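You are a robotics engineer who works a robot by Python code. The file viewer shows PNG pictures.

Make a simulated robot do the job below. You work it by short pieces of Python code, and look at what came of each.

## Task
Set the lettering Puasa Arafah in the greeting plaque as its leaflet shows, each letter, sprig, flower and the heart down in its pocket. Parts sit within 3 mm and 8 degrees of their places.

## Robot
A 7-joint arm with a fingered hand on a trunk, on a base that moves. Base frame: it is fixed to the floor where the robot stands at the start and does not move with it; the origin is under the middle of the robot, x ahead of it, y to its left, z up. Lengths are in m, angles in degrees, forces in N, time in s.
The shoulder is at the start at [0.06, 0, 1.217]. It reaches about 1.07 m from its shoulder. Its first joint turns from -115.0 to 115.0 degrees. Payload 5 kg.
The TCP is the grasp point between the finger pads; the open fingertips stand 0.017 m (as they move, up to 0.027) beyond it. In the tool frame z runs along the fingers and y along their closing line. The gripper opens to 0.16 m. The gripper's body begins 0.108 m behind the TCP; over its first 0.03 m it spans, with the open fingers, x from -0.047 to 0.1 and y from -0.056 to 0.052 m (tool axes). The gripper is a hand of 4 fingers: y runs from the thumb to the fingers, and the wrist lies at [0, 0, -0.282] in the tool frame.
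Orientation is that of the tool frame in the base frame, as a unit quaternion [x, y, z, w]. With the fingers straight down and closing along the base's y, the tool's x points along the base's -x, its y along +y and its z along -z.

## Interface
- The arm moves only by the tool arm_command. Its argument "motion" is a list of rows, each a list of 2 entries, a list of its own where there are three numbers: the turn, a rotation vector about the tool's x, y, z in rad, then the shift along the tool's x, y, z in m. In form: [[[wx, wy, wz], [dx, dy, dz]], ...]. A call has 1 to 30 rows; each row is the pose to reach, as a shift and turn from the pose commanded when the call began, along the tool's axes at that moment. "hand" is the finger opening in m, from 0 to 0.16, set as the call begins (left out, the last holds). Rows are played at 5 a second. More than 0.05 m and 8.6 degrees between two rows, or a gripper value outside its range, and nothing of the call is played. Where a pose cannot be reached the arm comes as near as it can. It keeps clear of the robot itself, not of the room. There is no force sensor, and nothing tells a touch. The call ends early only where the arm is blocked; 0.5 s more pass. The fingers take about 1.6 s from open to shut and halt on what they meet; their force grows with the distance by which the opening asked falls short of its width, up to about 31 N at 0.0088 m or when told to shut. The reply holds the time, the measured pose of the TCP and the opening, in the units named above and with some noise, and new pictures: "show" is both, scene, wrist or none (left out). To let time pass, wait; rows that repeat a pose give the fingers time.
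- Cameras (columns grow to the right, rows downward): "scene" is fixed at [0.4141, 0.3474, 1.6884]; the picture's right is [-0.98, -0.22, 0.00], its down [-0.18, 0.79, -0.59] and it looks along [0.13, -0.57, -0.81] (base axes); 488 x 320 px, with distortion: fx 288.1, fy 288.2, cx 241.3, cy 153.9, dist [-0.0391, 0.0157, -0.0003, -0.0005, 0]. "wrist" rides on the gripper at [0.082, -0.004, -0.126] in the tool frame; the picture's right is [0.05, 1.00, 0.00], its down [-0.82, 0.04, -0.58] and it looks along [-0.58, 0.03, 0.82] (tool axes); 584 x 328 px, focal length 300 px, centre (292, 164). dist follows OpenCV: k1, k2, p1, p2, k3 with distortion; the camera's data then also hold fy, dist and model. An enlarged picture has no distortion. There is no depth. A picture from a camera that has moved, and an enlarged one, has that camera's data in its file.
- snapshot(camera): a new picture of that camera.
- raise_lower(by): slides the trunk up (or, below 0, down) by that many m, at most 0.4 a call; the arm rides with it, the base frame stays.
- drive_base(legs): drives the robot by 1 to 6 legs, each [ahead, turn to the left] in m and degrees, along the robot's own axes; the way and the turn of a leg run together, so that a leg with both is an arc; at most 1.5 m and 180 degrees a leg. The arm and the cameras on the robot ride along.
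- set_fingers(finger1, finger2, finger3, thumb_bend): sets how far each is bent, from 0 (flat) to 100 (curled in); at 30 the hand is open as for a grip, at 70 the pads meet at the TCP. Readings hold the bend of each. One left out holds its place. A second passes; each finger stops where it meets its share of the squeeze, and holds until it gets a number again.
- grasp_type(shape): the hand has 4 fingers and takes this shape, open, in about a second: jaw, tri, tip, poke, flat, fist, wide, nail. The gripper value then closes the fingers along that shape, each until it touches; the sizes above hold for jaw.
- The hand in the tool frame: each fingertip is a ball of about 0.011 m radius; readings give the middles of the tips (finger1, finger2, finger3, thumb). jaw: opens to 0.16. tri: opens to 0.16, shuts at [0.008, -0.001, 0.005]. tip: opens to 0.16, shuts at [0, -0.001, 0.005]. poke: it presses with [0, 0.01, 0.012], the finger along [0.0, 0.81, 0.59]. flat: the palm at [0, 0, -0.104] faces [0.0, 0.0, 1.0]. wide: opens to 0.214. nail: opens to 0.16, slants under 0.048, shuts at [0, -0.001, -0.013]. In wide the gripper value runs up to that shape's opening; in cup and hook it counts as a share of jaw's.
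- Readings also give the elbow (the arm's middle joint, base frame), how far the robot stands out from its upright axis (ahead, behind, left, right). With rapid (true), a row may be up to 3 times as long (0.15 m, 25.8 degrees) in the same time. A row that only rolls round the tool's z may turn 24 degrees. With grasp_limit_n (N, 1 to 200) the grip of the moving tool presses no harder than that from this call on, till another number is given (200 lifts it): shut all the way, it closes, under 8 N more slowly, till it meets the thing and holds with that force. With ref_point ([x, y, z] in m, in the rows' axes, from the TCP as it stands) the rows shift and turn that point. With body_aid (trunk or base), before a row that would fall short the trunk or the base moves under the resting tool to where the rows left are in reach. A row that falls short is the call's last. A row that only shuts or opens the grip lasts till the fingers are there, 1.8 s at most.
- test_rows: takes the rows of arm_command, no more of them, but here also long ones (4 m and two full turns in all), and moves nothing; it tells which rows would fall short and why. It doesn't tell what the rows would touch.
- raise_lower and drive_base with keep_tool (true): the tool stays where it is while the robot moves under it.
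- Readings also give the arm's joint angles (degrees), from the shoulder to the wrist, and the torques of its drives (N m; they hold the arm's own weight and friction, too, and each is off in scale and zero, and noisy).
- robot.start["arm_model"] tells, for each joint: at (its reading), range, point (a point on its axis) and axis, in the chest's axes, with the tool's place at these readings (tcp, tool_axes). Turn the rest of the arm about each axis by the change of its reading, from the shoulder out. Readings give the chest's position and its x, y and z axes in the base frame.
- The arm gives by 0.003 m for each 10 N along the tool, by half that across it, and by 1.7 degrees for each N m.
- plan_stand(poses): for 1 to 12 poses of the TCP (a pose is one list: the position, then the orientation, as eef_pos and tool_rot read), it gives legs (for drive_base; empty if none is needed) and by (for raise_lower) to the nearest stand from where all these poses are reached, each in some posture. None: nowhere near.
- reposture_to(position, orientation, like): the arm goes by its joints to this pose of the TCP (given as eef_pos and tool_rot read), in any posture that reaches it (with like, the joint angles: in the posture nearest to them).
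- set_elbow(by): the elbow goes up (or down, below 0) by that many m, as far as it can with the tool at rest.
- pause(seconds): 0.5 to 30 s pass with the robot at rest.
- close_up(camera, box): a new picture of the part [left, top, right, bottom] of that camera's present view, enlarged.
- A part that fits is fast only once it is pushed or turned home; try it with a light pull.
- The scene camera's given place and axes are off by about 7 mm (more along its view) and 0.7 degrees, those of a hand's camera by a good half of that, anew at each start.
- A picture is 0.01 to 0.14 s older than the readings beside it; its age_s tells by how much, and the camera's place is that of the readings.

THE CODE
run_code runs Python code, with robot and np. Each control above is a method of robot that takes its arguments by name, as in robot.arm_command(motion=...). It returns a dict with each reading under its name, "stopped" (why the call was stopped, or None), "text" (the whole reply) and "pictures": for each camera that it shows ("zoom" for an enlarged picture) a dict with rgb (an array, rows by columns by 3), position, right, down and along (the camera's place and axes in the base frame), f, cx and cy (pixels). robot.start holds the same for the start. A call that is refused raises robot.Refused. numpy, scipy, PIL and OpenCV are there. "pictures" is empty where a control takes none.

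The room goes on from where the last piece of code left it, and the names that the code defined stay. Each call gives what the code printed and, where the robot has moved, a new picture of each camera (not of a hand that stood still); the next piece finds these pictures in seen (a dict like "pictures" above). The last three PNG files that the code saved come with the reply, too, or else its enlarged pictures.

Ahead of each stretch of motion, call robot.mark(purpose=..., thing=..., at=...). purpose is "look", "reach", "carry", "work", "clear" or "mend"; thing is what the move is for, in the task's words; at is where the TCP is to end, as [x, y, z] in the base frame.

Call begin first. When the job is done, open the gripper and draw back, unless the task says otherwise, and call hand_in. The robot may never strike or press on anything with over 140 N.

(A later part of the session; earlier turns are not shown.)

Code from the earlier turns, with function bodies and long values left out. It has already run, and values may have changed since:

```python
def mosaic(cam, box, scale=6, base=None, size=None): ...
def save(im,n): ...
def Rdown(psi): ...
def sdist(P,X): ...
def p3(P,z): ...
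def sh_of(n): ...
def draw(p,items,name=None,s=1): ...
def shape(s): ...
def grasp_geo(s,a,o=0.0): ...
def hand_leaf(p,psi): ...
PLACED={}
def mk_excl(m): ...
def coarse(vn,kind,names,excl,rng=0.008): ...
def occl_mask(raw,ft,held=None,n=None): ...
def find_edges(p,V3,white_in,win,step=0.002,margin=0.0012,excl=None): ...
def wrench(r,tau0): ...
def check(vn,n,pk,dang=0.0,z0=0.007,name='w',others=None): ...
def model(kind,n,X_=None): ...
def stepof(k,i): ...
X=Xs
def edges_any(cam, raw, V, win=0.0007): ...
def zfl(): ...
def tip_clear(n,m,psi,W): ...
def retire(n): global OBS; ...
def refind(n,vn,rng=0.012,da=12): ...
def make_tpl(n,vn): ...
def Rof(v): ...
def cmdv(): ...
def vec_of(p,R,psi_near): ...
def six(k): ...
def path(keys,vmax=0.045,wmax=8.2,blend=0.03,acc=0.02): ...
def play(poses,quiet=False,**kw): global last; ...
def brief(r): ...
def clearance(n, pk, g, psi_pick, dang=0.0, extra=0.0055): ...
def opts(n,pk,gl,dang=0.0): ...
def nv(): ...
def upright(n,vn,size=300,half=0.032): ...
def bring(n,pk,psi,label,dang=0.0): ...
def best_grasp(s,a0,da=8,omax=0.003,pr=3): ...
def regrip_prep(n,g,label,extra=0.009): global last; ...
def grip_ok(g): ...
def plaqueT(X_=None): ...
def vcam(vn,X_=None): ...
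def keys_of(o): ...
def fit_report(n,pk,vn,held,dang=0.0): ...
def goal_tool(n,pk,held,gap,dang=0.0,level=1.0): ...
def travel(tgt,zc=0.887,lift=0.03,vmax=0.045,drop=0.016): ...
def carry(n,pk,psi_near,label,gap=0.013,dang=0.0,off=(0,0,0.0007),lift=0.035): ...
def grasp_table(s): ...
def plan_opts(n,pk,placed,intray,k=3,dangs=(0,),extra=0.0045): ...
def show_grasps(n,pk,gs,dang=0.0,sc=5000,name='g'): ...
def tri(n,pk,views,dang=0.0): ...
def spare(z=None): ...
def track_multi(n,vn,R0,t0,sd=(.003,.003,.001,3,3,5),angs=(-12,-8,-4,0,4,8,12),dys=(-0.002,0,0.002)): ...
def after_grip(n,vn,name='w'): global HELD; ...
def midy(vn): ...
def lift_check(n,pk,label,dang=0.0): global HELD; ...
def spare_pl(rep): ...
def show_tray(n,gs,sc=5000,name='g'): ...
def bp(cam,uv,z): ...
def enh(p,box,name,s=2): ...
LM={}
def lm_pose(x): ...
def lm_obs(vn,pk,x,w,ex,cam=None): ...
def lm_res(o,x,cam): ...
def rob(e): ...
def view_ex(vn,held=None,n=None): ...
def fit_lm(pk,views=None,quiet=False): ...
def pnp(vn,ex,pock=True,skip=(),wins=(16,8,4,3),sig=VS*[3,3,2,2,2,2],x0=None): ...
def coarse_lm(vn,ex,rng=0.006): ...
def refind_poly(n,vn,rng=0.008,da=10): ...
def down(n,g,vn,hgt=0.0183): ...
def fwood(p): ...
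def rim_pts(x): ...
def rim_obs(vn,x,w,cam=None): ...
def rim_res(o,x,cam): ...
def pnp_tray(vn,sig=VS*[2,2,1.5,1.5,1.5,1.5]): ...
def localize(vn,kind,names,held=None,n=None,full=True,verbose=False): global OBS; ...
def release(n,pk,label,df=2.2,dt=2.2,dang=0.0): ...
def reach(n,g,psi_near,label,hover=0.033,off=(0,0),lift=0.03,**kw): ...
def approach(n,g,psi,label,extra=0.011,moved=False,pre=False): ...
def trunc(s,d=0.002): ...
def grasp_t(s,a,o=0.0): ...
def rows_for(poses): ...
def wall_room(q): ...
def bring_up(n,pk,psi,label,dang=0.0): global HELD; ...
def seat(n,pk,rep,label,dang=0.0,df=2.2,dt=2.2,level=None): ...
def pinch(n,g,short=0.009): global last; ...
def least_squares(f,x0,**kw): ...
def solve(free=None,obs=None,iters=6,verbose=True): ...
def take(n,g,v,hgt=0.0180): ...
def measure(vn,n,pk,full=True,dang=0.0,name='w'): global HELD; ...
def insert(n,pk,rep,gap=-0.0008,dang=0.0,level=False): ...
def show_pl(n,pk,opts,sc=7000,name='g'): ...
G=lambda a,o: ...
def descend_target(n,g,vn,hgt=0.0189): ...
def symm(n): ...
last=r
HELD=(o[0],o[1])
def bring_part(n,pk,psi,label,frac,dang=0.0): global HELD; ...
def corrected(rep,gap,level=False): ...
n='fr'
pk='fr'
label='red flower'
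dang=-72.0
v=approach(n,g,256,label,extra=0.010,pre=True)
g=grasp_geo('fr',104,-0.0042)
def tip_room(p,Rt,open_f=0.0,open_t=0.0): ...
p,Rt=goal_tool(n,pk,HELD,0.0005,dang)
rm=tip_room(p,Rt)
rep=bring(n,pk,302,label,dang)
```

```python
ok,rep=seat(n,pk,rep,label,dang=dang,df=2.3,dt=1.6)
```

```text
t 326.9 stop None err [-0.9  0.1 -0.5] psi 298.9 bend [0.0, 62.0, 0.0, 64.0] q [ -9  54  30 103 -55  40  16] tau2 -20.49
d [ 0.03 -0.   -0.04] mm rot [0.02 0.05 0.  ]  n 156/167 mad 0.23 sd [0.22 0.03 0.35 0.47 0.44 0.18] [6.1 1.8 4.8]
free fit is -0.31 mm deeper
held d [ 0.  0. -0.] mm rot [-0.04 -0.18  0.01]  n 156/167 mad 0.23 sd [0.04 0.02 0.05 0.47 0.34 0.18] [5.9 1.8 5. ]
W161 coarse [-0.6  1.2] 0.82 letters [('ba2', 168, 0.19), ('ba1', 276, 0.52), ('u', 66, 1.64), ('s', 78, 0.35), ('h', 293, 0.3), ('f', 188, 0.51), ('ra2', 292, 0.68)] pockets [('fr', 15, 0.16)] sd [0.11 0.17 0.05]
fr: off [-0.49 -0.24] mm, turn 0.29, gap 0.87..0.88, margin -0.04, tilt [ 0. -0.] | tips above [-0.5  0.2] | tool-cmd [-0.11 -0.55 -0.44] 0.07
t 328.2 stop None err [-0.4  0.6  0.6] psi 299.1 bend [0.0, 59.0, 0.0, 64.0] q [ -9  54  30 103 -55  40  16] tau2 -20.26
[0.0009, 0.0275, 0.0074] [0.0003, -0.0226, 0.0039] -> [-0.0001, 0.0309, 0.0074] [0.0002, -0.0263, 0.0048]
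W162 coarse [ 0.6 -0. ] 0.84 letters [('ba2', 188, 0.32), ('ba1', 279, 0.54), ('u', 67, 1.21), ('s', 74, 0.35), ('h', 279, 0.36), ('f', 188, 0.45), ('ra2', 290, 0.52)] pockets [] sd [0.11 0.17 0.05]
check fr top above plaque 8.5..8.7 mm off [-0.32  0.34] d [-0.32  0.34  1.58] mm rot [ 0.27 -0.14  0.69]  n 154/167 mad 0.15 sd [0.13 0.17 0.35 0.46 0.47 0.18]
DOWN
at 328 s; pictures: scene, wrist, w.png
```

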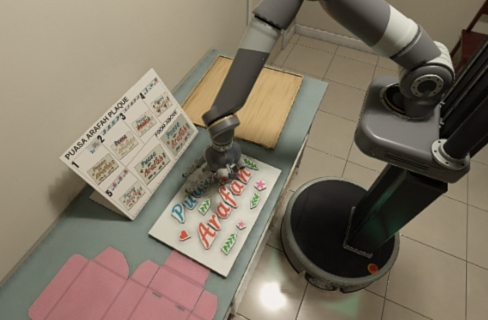

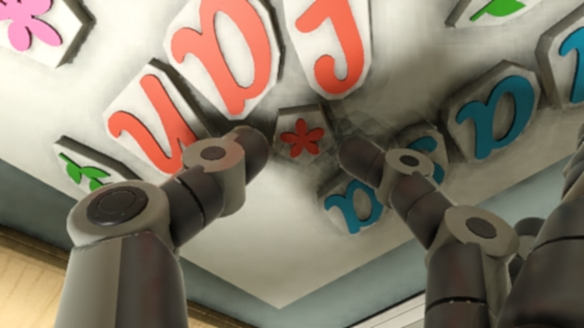

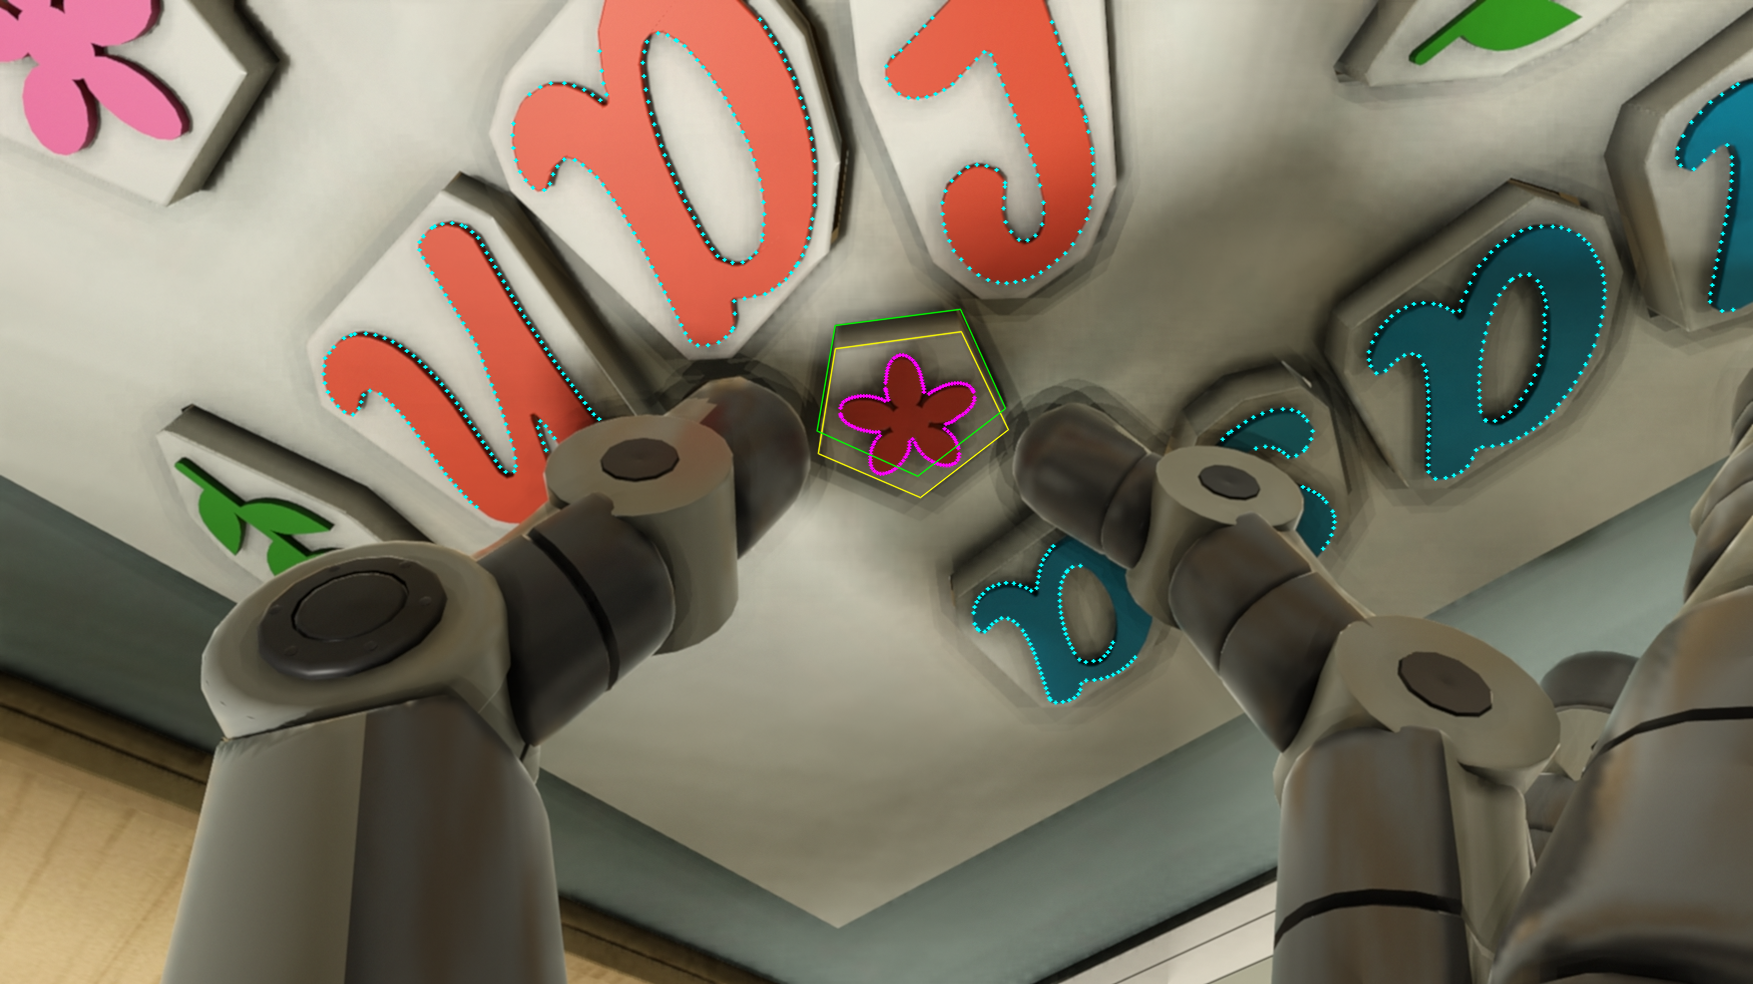

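```python
import inspect
print(cmdv())
print({k:v for k,v in last.items() if k not in('pictures','text')})
```

```text
[  0.5822  -0.148    0.8339 298.836   -1.0954   0.2501]
{'stopped': None, 't': 328.2, 'eef_pos': [0.5818, -0.1474, 0.8345], 'tool_rot': [0.507, 0.862, 0.008, 0.002], 'opening': 0.1412, 'shape': 'fingers', 'bend': [0.0, 59.0, 0.0, 64.0], 'fingertips': [[0.03, 0.1262, -0.0156], [-0.0001, 0.0309, 0.0074], [-0.0304, 0.1255, -0.0158], [0.0002, -0.0263, 0.0048]], 'joint angles': [-9.0, 53.7, 30.3, 103.2, -54.8, 40.3, 16.2], 'joint torques': [1.09, -20.26, 1.17, -7.49, -0.11, -0.93, 0.08], 'elbow': [0.4128, -0.3398, 1.4179], 'trunk travel left (down, up)': [-0.827, 0.163], 'robot x, y, heading': [0.0191, -0.3434, -10.8], 'stands out': [0.647, 0.302, 0.417, 0.345], 'chest position': [0.0219, -0.3394, 1.2166], 'chest axes': [[0.9816, -0.191, 0.0001], [0.191, 0.9816, 0.0], [-0.0001, 0.0001, 1.0]]}
at 328 s; pictures: none, as the robot has not moved
```

```python
print(np.round(Rdown(299),3))
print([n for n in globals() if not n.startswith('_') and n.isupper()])
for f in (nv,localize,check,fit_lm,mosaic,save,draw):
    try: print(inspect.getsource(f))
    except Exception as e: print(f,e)
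print(PLACED if not isinstance(PLACED,dict) else {k:v for k,v in PLACED.items()})
```

```text
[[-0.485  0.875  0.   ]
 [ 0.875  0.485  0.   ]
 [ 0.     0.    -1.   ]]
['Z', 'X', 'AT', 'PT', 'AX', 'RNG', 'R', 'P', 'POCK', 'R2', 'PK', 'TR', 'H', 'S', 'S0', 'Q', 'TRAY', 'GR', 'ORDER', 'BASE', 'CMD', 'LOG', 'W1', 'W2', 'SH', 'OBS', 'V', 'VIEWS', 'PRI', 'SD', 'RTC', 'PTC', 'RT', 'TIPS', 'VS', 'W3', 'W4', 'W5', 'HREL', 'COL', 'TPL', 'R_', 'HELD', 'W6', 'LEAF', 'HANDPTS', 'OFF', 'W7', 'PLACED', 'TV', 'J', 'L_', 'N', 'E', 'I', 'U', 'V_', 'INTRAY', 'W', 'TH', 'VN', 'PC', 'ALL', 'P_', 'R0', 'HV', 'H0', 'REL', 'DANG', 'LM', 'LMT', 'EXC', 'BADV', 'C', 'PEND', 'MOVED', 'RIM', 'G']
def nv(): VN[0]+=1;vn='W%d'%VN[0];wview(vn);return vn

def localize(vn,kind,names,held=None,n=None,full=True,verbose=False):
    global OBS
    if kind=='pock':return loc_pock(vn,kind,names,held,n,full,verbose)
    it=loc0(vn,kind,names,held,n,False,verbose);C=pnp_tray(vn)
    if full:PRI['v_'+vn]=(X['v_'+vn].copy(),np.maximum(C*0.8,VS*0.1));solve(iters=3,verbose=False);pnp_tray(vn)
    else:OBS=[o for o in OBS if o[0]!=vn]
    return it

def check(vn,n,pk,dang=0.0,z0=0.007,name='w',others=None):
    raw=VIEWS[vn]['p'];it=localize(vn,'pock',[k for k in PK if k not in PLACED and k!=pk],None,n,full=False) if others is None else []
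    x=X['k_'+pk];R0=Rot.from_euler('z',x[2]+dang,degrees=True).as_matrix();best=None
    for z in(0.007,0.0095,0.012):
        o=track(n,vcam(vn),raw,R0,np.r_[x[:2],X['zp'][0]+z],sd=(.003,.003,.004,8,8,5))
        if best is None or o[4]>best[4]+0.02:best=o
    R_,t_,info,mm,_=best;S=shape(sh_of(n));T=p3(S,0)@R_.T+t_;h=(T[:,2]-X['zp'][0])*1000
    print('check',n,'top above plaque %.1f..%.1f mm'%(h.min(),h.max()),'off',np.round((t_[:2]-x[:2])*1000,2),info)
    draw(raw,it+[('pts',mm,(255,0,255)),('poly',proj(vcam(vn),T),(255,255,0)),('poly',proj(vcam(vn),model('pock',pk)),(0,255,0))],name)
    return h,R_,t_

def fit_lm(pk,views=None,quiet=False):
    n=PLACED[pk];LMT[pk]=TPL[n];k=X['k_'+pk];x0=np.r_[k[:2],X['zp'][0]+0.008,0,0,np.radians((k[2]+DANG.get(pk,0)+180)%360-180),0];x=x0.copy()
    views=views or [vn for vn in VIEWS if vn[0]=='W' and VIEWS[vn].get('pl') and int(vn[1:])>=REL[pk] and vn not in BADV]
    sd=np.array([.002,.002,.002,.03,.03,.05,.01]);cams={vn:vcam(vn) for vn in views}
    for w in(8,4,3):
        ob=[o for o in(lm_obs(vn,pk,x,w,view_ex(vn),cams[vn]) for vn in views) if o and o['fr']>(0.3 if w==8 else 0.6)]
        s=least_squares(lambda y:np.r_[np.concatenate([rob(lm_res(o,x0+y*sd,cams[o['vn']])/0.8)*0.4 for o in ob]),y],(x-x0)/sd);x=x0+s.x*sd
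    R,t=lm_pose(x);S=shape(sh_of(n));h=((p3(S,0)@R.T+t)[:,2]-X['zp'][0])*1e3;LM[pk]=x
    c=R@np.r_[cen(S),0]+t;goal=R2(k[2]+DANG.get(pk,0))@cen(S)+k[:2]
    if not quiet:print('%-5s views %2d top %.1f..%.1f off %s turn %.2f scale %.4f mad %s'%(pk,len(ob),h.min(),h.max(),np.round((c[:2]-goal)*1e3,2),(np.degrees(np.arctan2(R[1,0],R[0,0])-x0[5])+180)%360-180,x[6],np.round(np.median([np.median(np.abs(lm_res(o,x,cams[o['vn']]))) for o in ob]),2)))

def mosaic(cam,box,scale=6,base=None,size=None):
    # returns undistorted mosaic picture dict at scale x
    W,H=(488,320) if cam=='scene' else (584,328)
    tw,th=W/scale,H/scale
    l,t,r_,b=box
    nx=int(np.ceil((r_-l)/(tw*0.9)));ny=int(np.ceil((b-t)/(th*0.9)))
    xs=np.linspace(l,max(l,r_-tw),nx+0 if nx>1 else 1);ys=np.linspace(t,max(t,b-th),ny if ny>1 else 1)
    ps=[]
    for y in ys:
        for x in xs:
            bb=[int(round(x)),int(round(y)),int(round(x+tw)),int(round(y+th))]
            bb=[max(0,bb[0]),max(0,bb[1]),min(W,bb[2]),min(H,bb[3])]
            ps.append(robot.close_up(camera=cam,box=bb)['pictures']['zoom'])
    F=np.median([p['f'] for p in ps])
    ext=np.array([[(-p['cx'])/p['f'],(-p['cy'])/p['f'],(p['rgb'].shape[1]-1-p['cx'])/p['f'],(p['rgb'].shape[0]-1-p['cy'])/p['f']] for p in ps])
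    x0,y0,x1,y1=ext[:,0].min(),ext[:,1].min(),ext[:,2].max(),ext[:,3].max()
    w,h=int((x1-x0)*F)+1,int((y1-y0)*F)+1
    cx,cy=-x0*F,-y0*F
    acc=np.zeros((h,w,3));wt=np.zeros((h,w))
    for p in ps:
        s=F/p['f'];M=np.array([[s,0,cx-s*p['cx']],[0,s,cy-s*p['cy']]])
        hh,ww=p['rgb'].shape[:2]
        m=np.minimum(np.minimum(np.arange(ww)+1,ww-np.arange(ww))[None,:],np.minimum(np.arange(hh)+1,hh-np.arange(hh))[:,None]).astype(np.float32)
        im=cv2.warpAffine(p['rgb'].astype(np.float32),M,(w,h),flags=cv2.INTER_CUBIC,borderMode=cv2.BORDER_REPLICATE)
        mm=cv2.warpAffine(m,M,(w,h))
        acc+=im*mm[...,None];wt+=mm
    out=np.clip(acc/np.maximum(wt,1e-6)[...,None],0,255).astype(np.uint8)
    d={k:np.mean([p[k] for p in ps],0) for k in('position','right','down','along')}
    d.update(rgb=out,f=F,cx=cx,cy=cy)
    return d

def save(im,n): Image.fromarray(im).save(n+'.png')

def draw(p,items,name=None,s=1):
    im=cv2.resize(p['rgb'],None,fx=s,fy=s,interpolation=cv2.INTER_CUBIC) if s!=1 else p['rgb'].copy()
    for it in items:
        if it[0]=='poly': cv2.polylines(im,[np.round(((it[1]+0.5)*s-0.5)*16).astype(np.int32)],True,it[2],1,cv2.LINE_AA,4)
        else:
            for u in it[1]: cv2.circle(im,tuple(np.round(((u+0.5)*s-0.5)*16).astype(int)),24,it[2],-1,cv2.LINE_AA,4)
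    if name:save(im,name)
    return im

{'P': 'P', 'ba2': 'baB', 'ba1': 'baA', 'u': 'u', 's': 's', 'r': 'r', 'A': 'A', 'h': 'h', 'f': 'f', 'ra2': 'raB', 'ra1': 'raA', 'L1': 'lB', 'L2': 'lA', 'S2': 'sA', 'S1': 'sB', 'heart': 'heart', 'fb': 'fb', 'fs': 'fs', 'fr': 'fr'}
at 328 s; pictures: none, as the robot has not moved
```

```python
ctr=np.array([X['k_'+k][:2] for k in PLACED]);print(ctr.min(0),ctr.max(0),ctr.mean(0),X['zp'])
def wcam(p,psi):
    R=Rdown(psi);return p+R@np.array([0.082,-0.004,-0.126]),R@np.array([0.05,1,0]),R@np.array([-0.82,0.04,-0.58]),R@np.array([-0.58,0.03,0.82])
allp=np.vstack([model('pock',k) for k in PLACED])
for p,psi in(([0.50,-0.12,1.0],299),([0.50,-0.12,1.0],330),([0.48,-0.12,1.0],345),([0.48,-0.10,1.02],345),([0.52,-0.12,1.0],345)):
    o,r_,d_,a_=wcam(np.array(p),psi);q=allp-o;uv=np.c_[q@r_,q@d_]/(q@a_)[:,None]*300+[292,164]
    print(p,psi,uv.min(0).round(),uv.max(0).round(),round(hand_leaf(np.array(p),psi),3))
```

```text
[ 0.454  -0.2311] [0.6926 0.0774] [ 0.573  -0.0655] [0.8152]
[0.5, -0.12, 1.0] 299 [ 217. -251.] [595. 164.] 0.24
[0.5, -0.12, 1.0] 330 [192. -70.] [541. 182.] 0.282
[0.48, -0.12, 1.0] 345 [187.   5.] [526. 205.] 0.326
[0.48, -0.1, 1.02] 345 [176.   7.] [493. 198.] 0.34
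[0.52, -0.12, 1.0] 345 [171. -46.] [537. 184.] 0.292
at 328 s; pictures: none, as the robot has not moved
```

```python
p0=cmdv();end=np.r_[0.46,-0.12,1.0,340,0,0]
k1=p0+[0,0,0.045,0,0,0];k2=p0+[-0.02,0,0.10,6,0,0];k2[4:]=0
pth=path([k1,k2,end],vmax=0.04,acc=0.012,blend=0.04)
print(np.round(pth,3))
print(robot.test_rows(motion=rows_for(pth))['text'].split('\n')[0],min(hand_leaf(q[:3],q[3]) for q in pth))
i=int(np.argmax(pth[:,2]>p0[2]+0.03))+1;print(i)
```

```text
[[  0.582  -0.148   0.841 298.836  -1.095   0.25 ]
 [  0.582  -0.148   0.86  298.857  -1.091   0.249]
 [  0.577  -0.148   0.89  300.303  -0.828   0.189]
 [  0.562  -0.147   0.926 304.943  -0.19    0.043]
 [  0.539  -0.142   0.949 312.913   0.      0.   ]
 [  0.515  -0.135   0.964 320.998   0.      0.   ]
 [  0.492  -0.129   0.979 329.084   0.      0.   ]
 [  0.474  -0.124   0.991 335.149   0.      0.   ]
 [  0.464  -0.121   0.998 338.787   0.      0.   ]
 [  0.46   -0.12    1.    340.      0.      0.   ]]
every row is in reach 0.08602965091706126
3
at 328 s; pictures: scene, wrist
```

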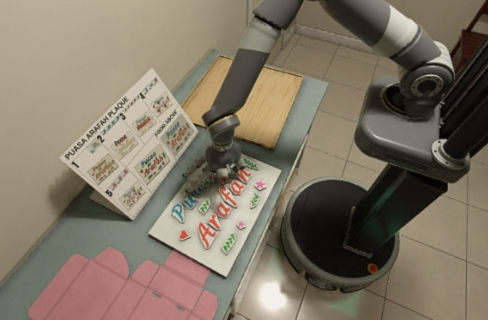

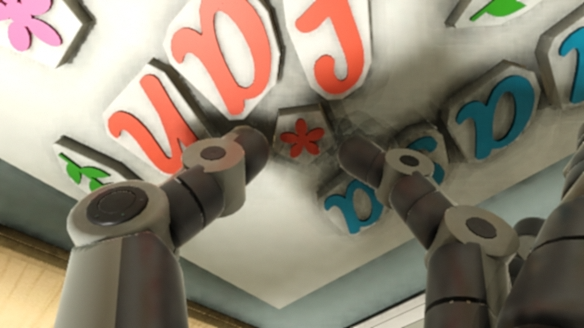

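```python
robot.mark(purpose='clear',thing='greeting plaque (red flower set, job finished)',at=[0.46,-0.12,1.0])
play(path([p0+[0,0,0.035,0,0,0]],vmax=0.02,acc=0.012))
k2=p0+[-0.015,0,0.10,6,0,0];k2[4:]=0
r=play(path([k2,end],vmax=0.04,acc=0.016,blend=0.04),hand=0.10,show='both')
print({k:v for k,v in r.items() if k not in('pictures','text')})
```

```text
t 329.4 stop None err [0.2 0.9 0.5] psi 298.9 bend [0.0, 59.0, 0.0, 63.0] q [ -7  50  32 104 -53  43  13] tau2 -20.45
t 331.5 stop None err [-2.1  0.6  0.5] psi 340.2 bend [1.0, 45.0, 1.0, 46.0] q [  3  30  54 122 -49  52 -22] tau2 -13.11
{'stopped': None, 't': 331.5, 'eef_pos': [0.4579, -0.1194, 1.0005], 'tool_rot': [0.172, 0.985, 0.002, 0.0], 'opening': 0.0992, 'shape': 'tip', 'bend': [1.0, 45.0, 1.0, 46.0], 'fingertips': [[0.0297, 0.1249, -0.0148], [0.0003, 0.0601, 0.0068], [-0.0299, 0.1246, -0.0145], [-0.0007, -0.0628, 0.0039]], 'joint angles': [3.3, 30.4, 53.5, 122.0, -49.1, 51.8, -21.8], 'joint torques': [0.99, -13.11, 0.93, -8.15, 0.06, -0.52, 0.1], 'elbow': [0.2967, -0.3751, 1.5377], "joints allow a turn about the tool's z of": [330.0, -160.0], 'trunk travel left (down, up)': [-0.827, 0.163], 'robot x, y, heading': [0.0191, -0.3434, -10.8], 'stands out': [0.453, 0.302, 0.444, 0.345], 'chest position': [0.0221, -0.3394, 1.2169], 'chest axes': [[0.9816, -0.1911, -0.0001], [0.1911, 0.9816, -0.0001], [0.0001, 0.0001, 1.0]]}
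at 332 s; pictures: scene, wrist
```

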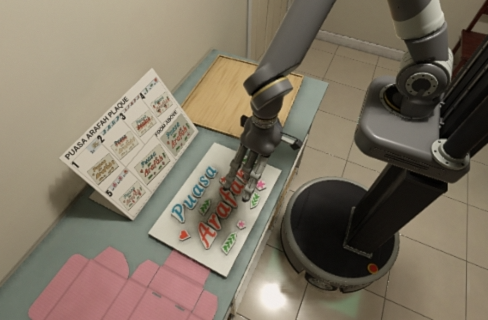

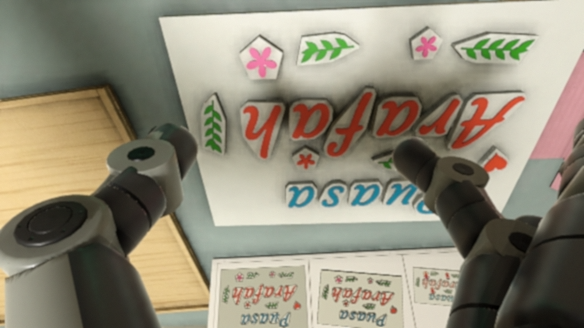

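```python
v=nv()
try:
    it=localize(v,'pock',[],full=False)
except Exception as e: print('loc',repr(e))
for k in PLACED:
    try: fit_lm(k)
    except Exception as e: print(k,repr(e))
m=mosaic('wrist',[150,0,570,240],4);save(np.ascontiguousarray(m['rgb'][::-1,::-1]),'fin_w')
m2=mosaic('scene',[140,135,295,285],6);save(m2['rgb'],'fin_s')
m3=mosaic('scene',[55,60,205,225],6);save(m3['rgb'],'fin_l')
```

```text
W163 coarse [-1.2  0.6] 0.69 letters [('P', 83, 0.76), ('ba2', 282, 0.8), ('ba1', 277, 0.76), ('u', 248, 0.7), ('s', 220, 0.73), ('r', 206, 0.51), ('A', 454, 0.54), ('h', 428, 0.34), ('f', 379, 0.36), ('ra2', 343, 0.23), ('ra1', 332, 0.28)] pockets [] sd [0.38 0.39 0.22]
P     views 20 top 8.3..8.5 off [0.3  0.21] turn 0.01 scale 0.0027 mad 0.46
ba2   views 27 top 8.2..8.5 off [-0.99  0.55] turn 0.41 scale 0.0032 mad 0.42
ba1   views 27 top 8.1..8.5 off [-0.92 -0.2 ] turn 0.03 scale -0.0015 mad 0.42
u     views 26 top 8.3..8.4 off [-0.2   0.75] turn -0.15 scale 0.0005 mad 0.4
s     views 17 top 8.3..8.5 off [ 0.49 -0.31] turn -0.93 scale -0.0035 mad 0.35
r     views 22 top 8.3..8.4 off [-0.4  0.5] turn 0.27 scale 0.0012 mad 0.27
A     views 19 top 8.2..8.4 off [-0.43 -0.35] turn -0.11 scale 0.0006 mad 0.47
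h     views 23 top 8.3..8.5 off [-0.34  0.35] turn -0.57 scale -0.0032 mad 0.38
f     views 23 top 8.2..8.6 off [-0.54 -0.14] turn 0.09 scale -0.0019 mad 0.33
ra2   views 21 top 8.3..8.5 off [-0.48  0.3 ] turn 0.28 scale -0.0019 mad 0.44
ra1   views 16 top 8.3..8.7 off [-0.24  0.82] turn 0.30 scale -0.0028 mad 0.32
L1    views  6 top 8.4..8.5 off [0.05 0.01] turn 0.30 scale -0.0027 mad 0.51
L2    views 12 top 8.2..8.9 off [-0.28  0.27] turn 0.01 scale -0.0013 mad 0.58
S2    views  9 top 8.3..8.8 off [-0.14  0.12] turn 0.37 scale -0.0023 mad 0.53
S1    views 11 top 8.1..8.4 off [-0.11  0.6 ] turn 0.13 scale 0.0011 mad 0.34
heart views  2 top 7.9..8.0 off [-0.67  0.13] turn 0.23 scale -0.0048 mad 0.46
fb    views  9 top 8.2..8.8 off [0.31 0.23] turn 0.17 scale -0.0023 mad 0.43
fs    views  2 top 8.3..8.6 off [0.44 0.36] turn -0.21 scale -0.0056 mad 0.25
fr    views  1 top 8.3..8.4 off [-0.23  0.22] turn 0.67 scale 0.0016 mad 0.15
at 332 s; pictures: fin_w.png, fin_s.png, fin_l.png
```

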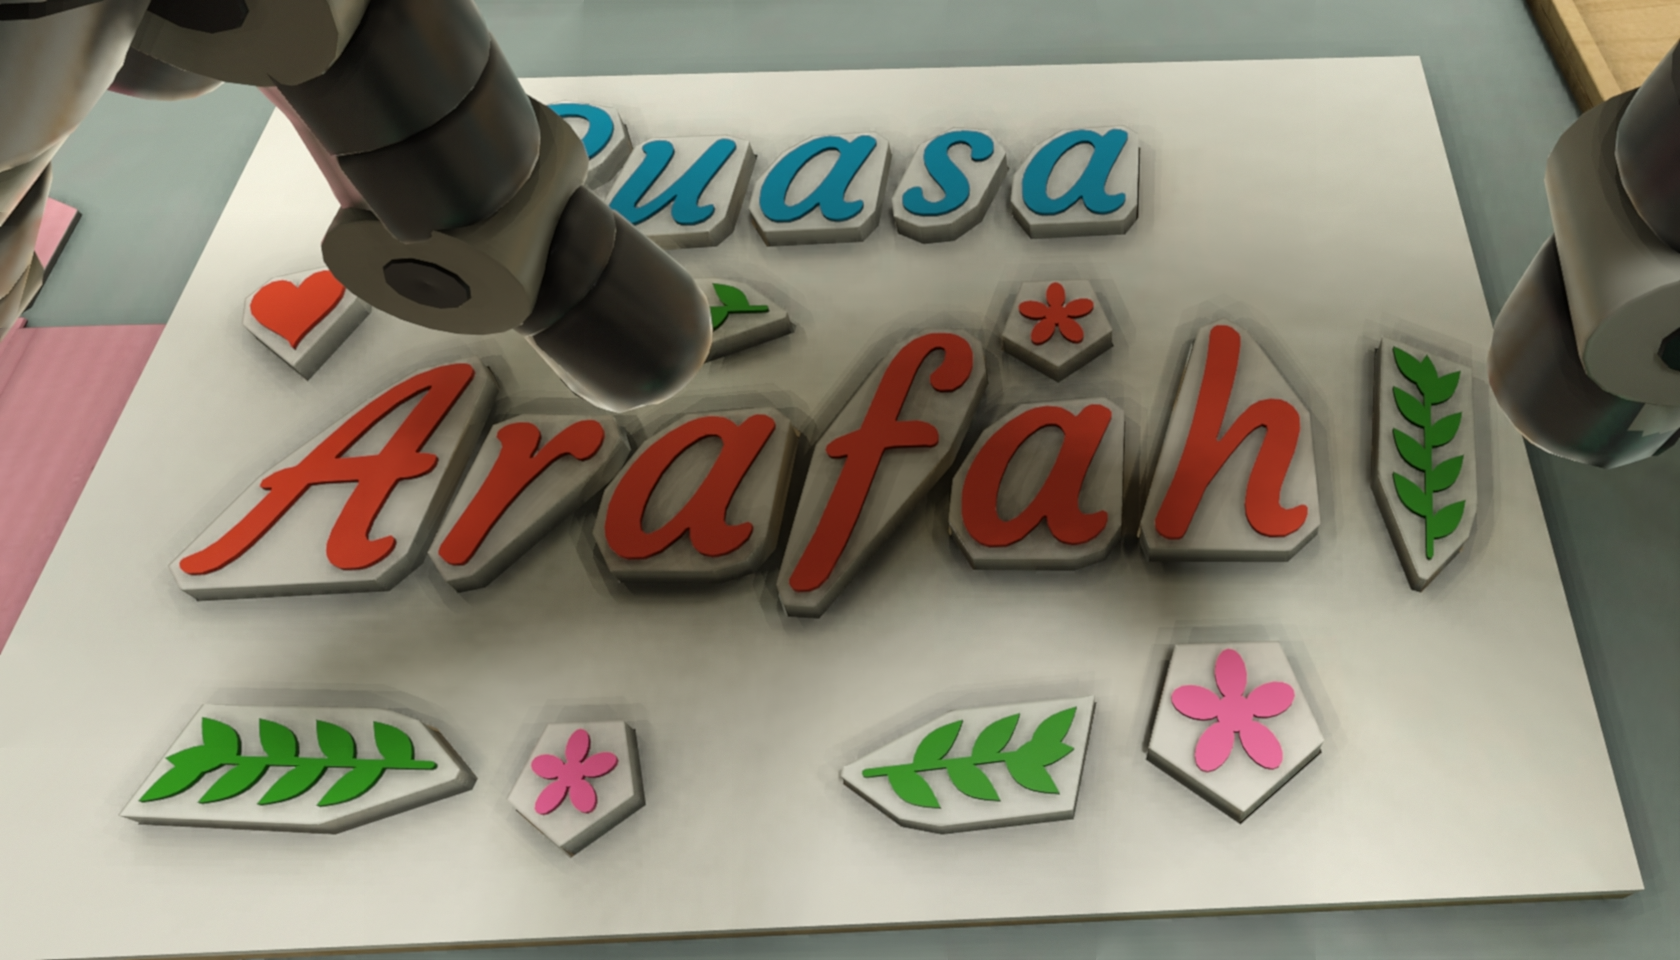

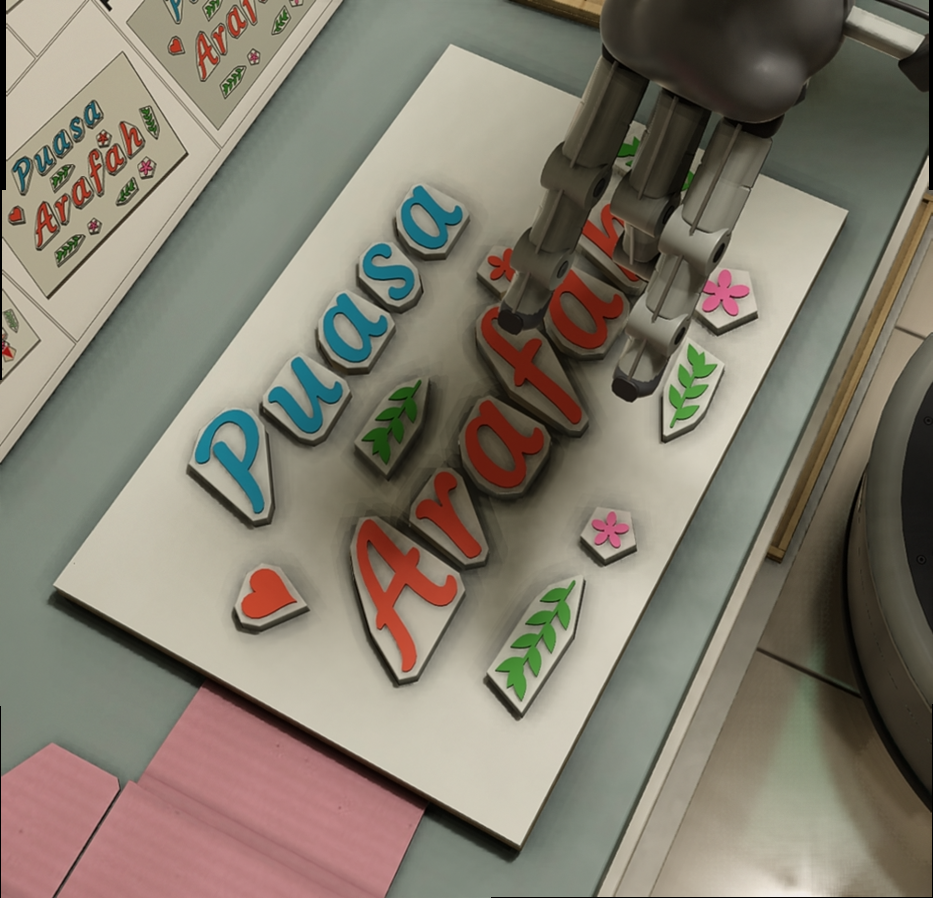

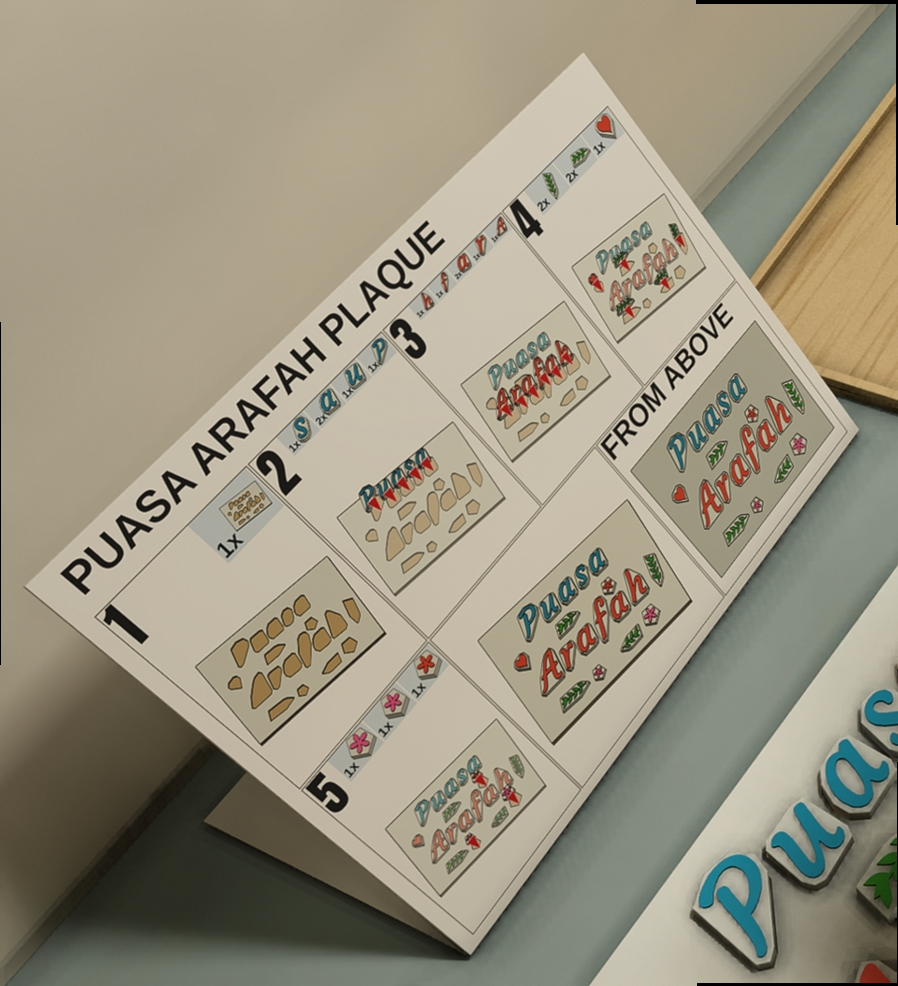

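Request:
hand_in()

```text
Handed in.
```

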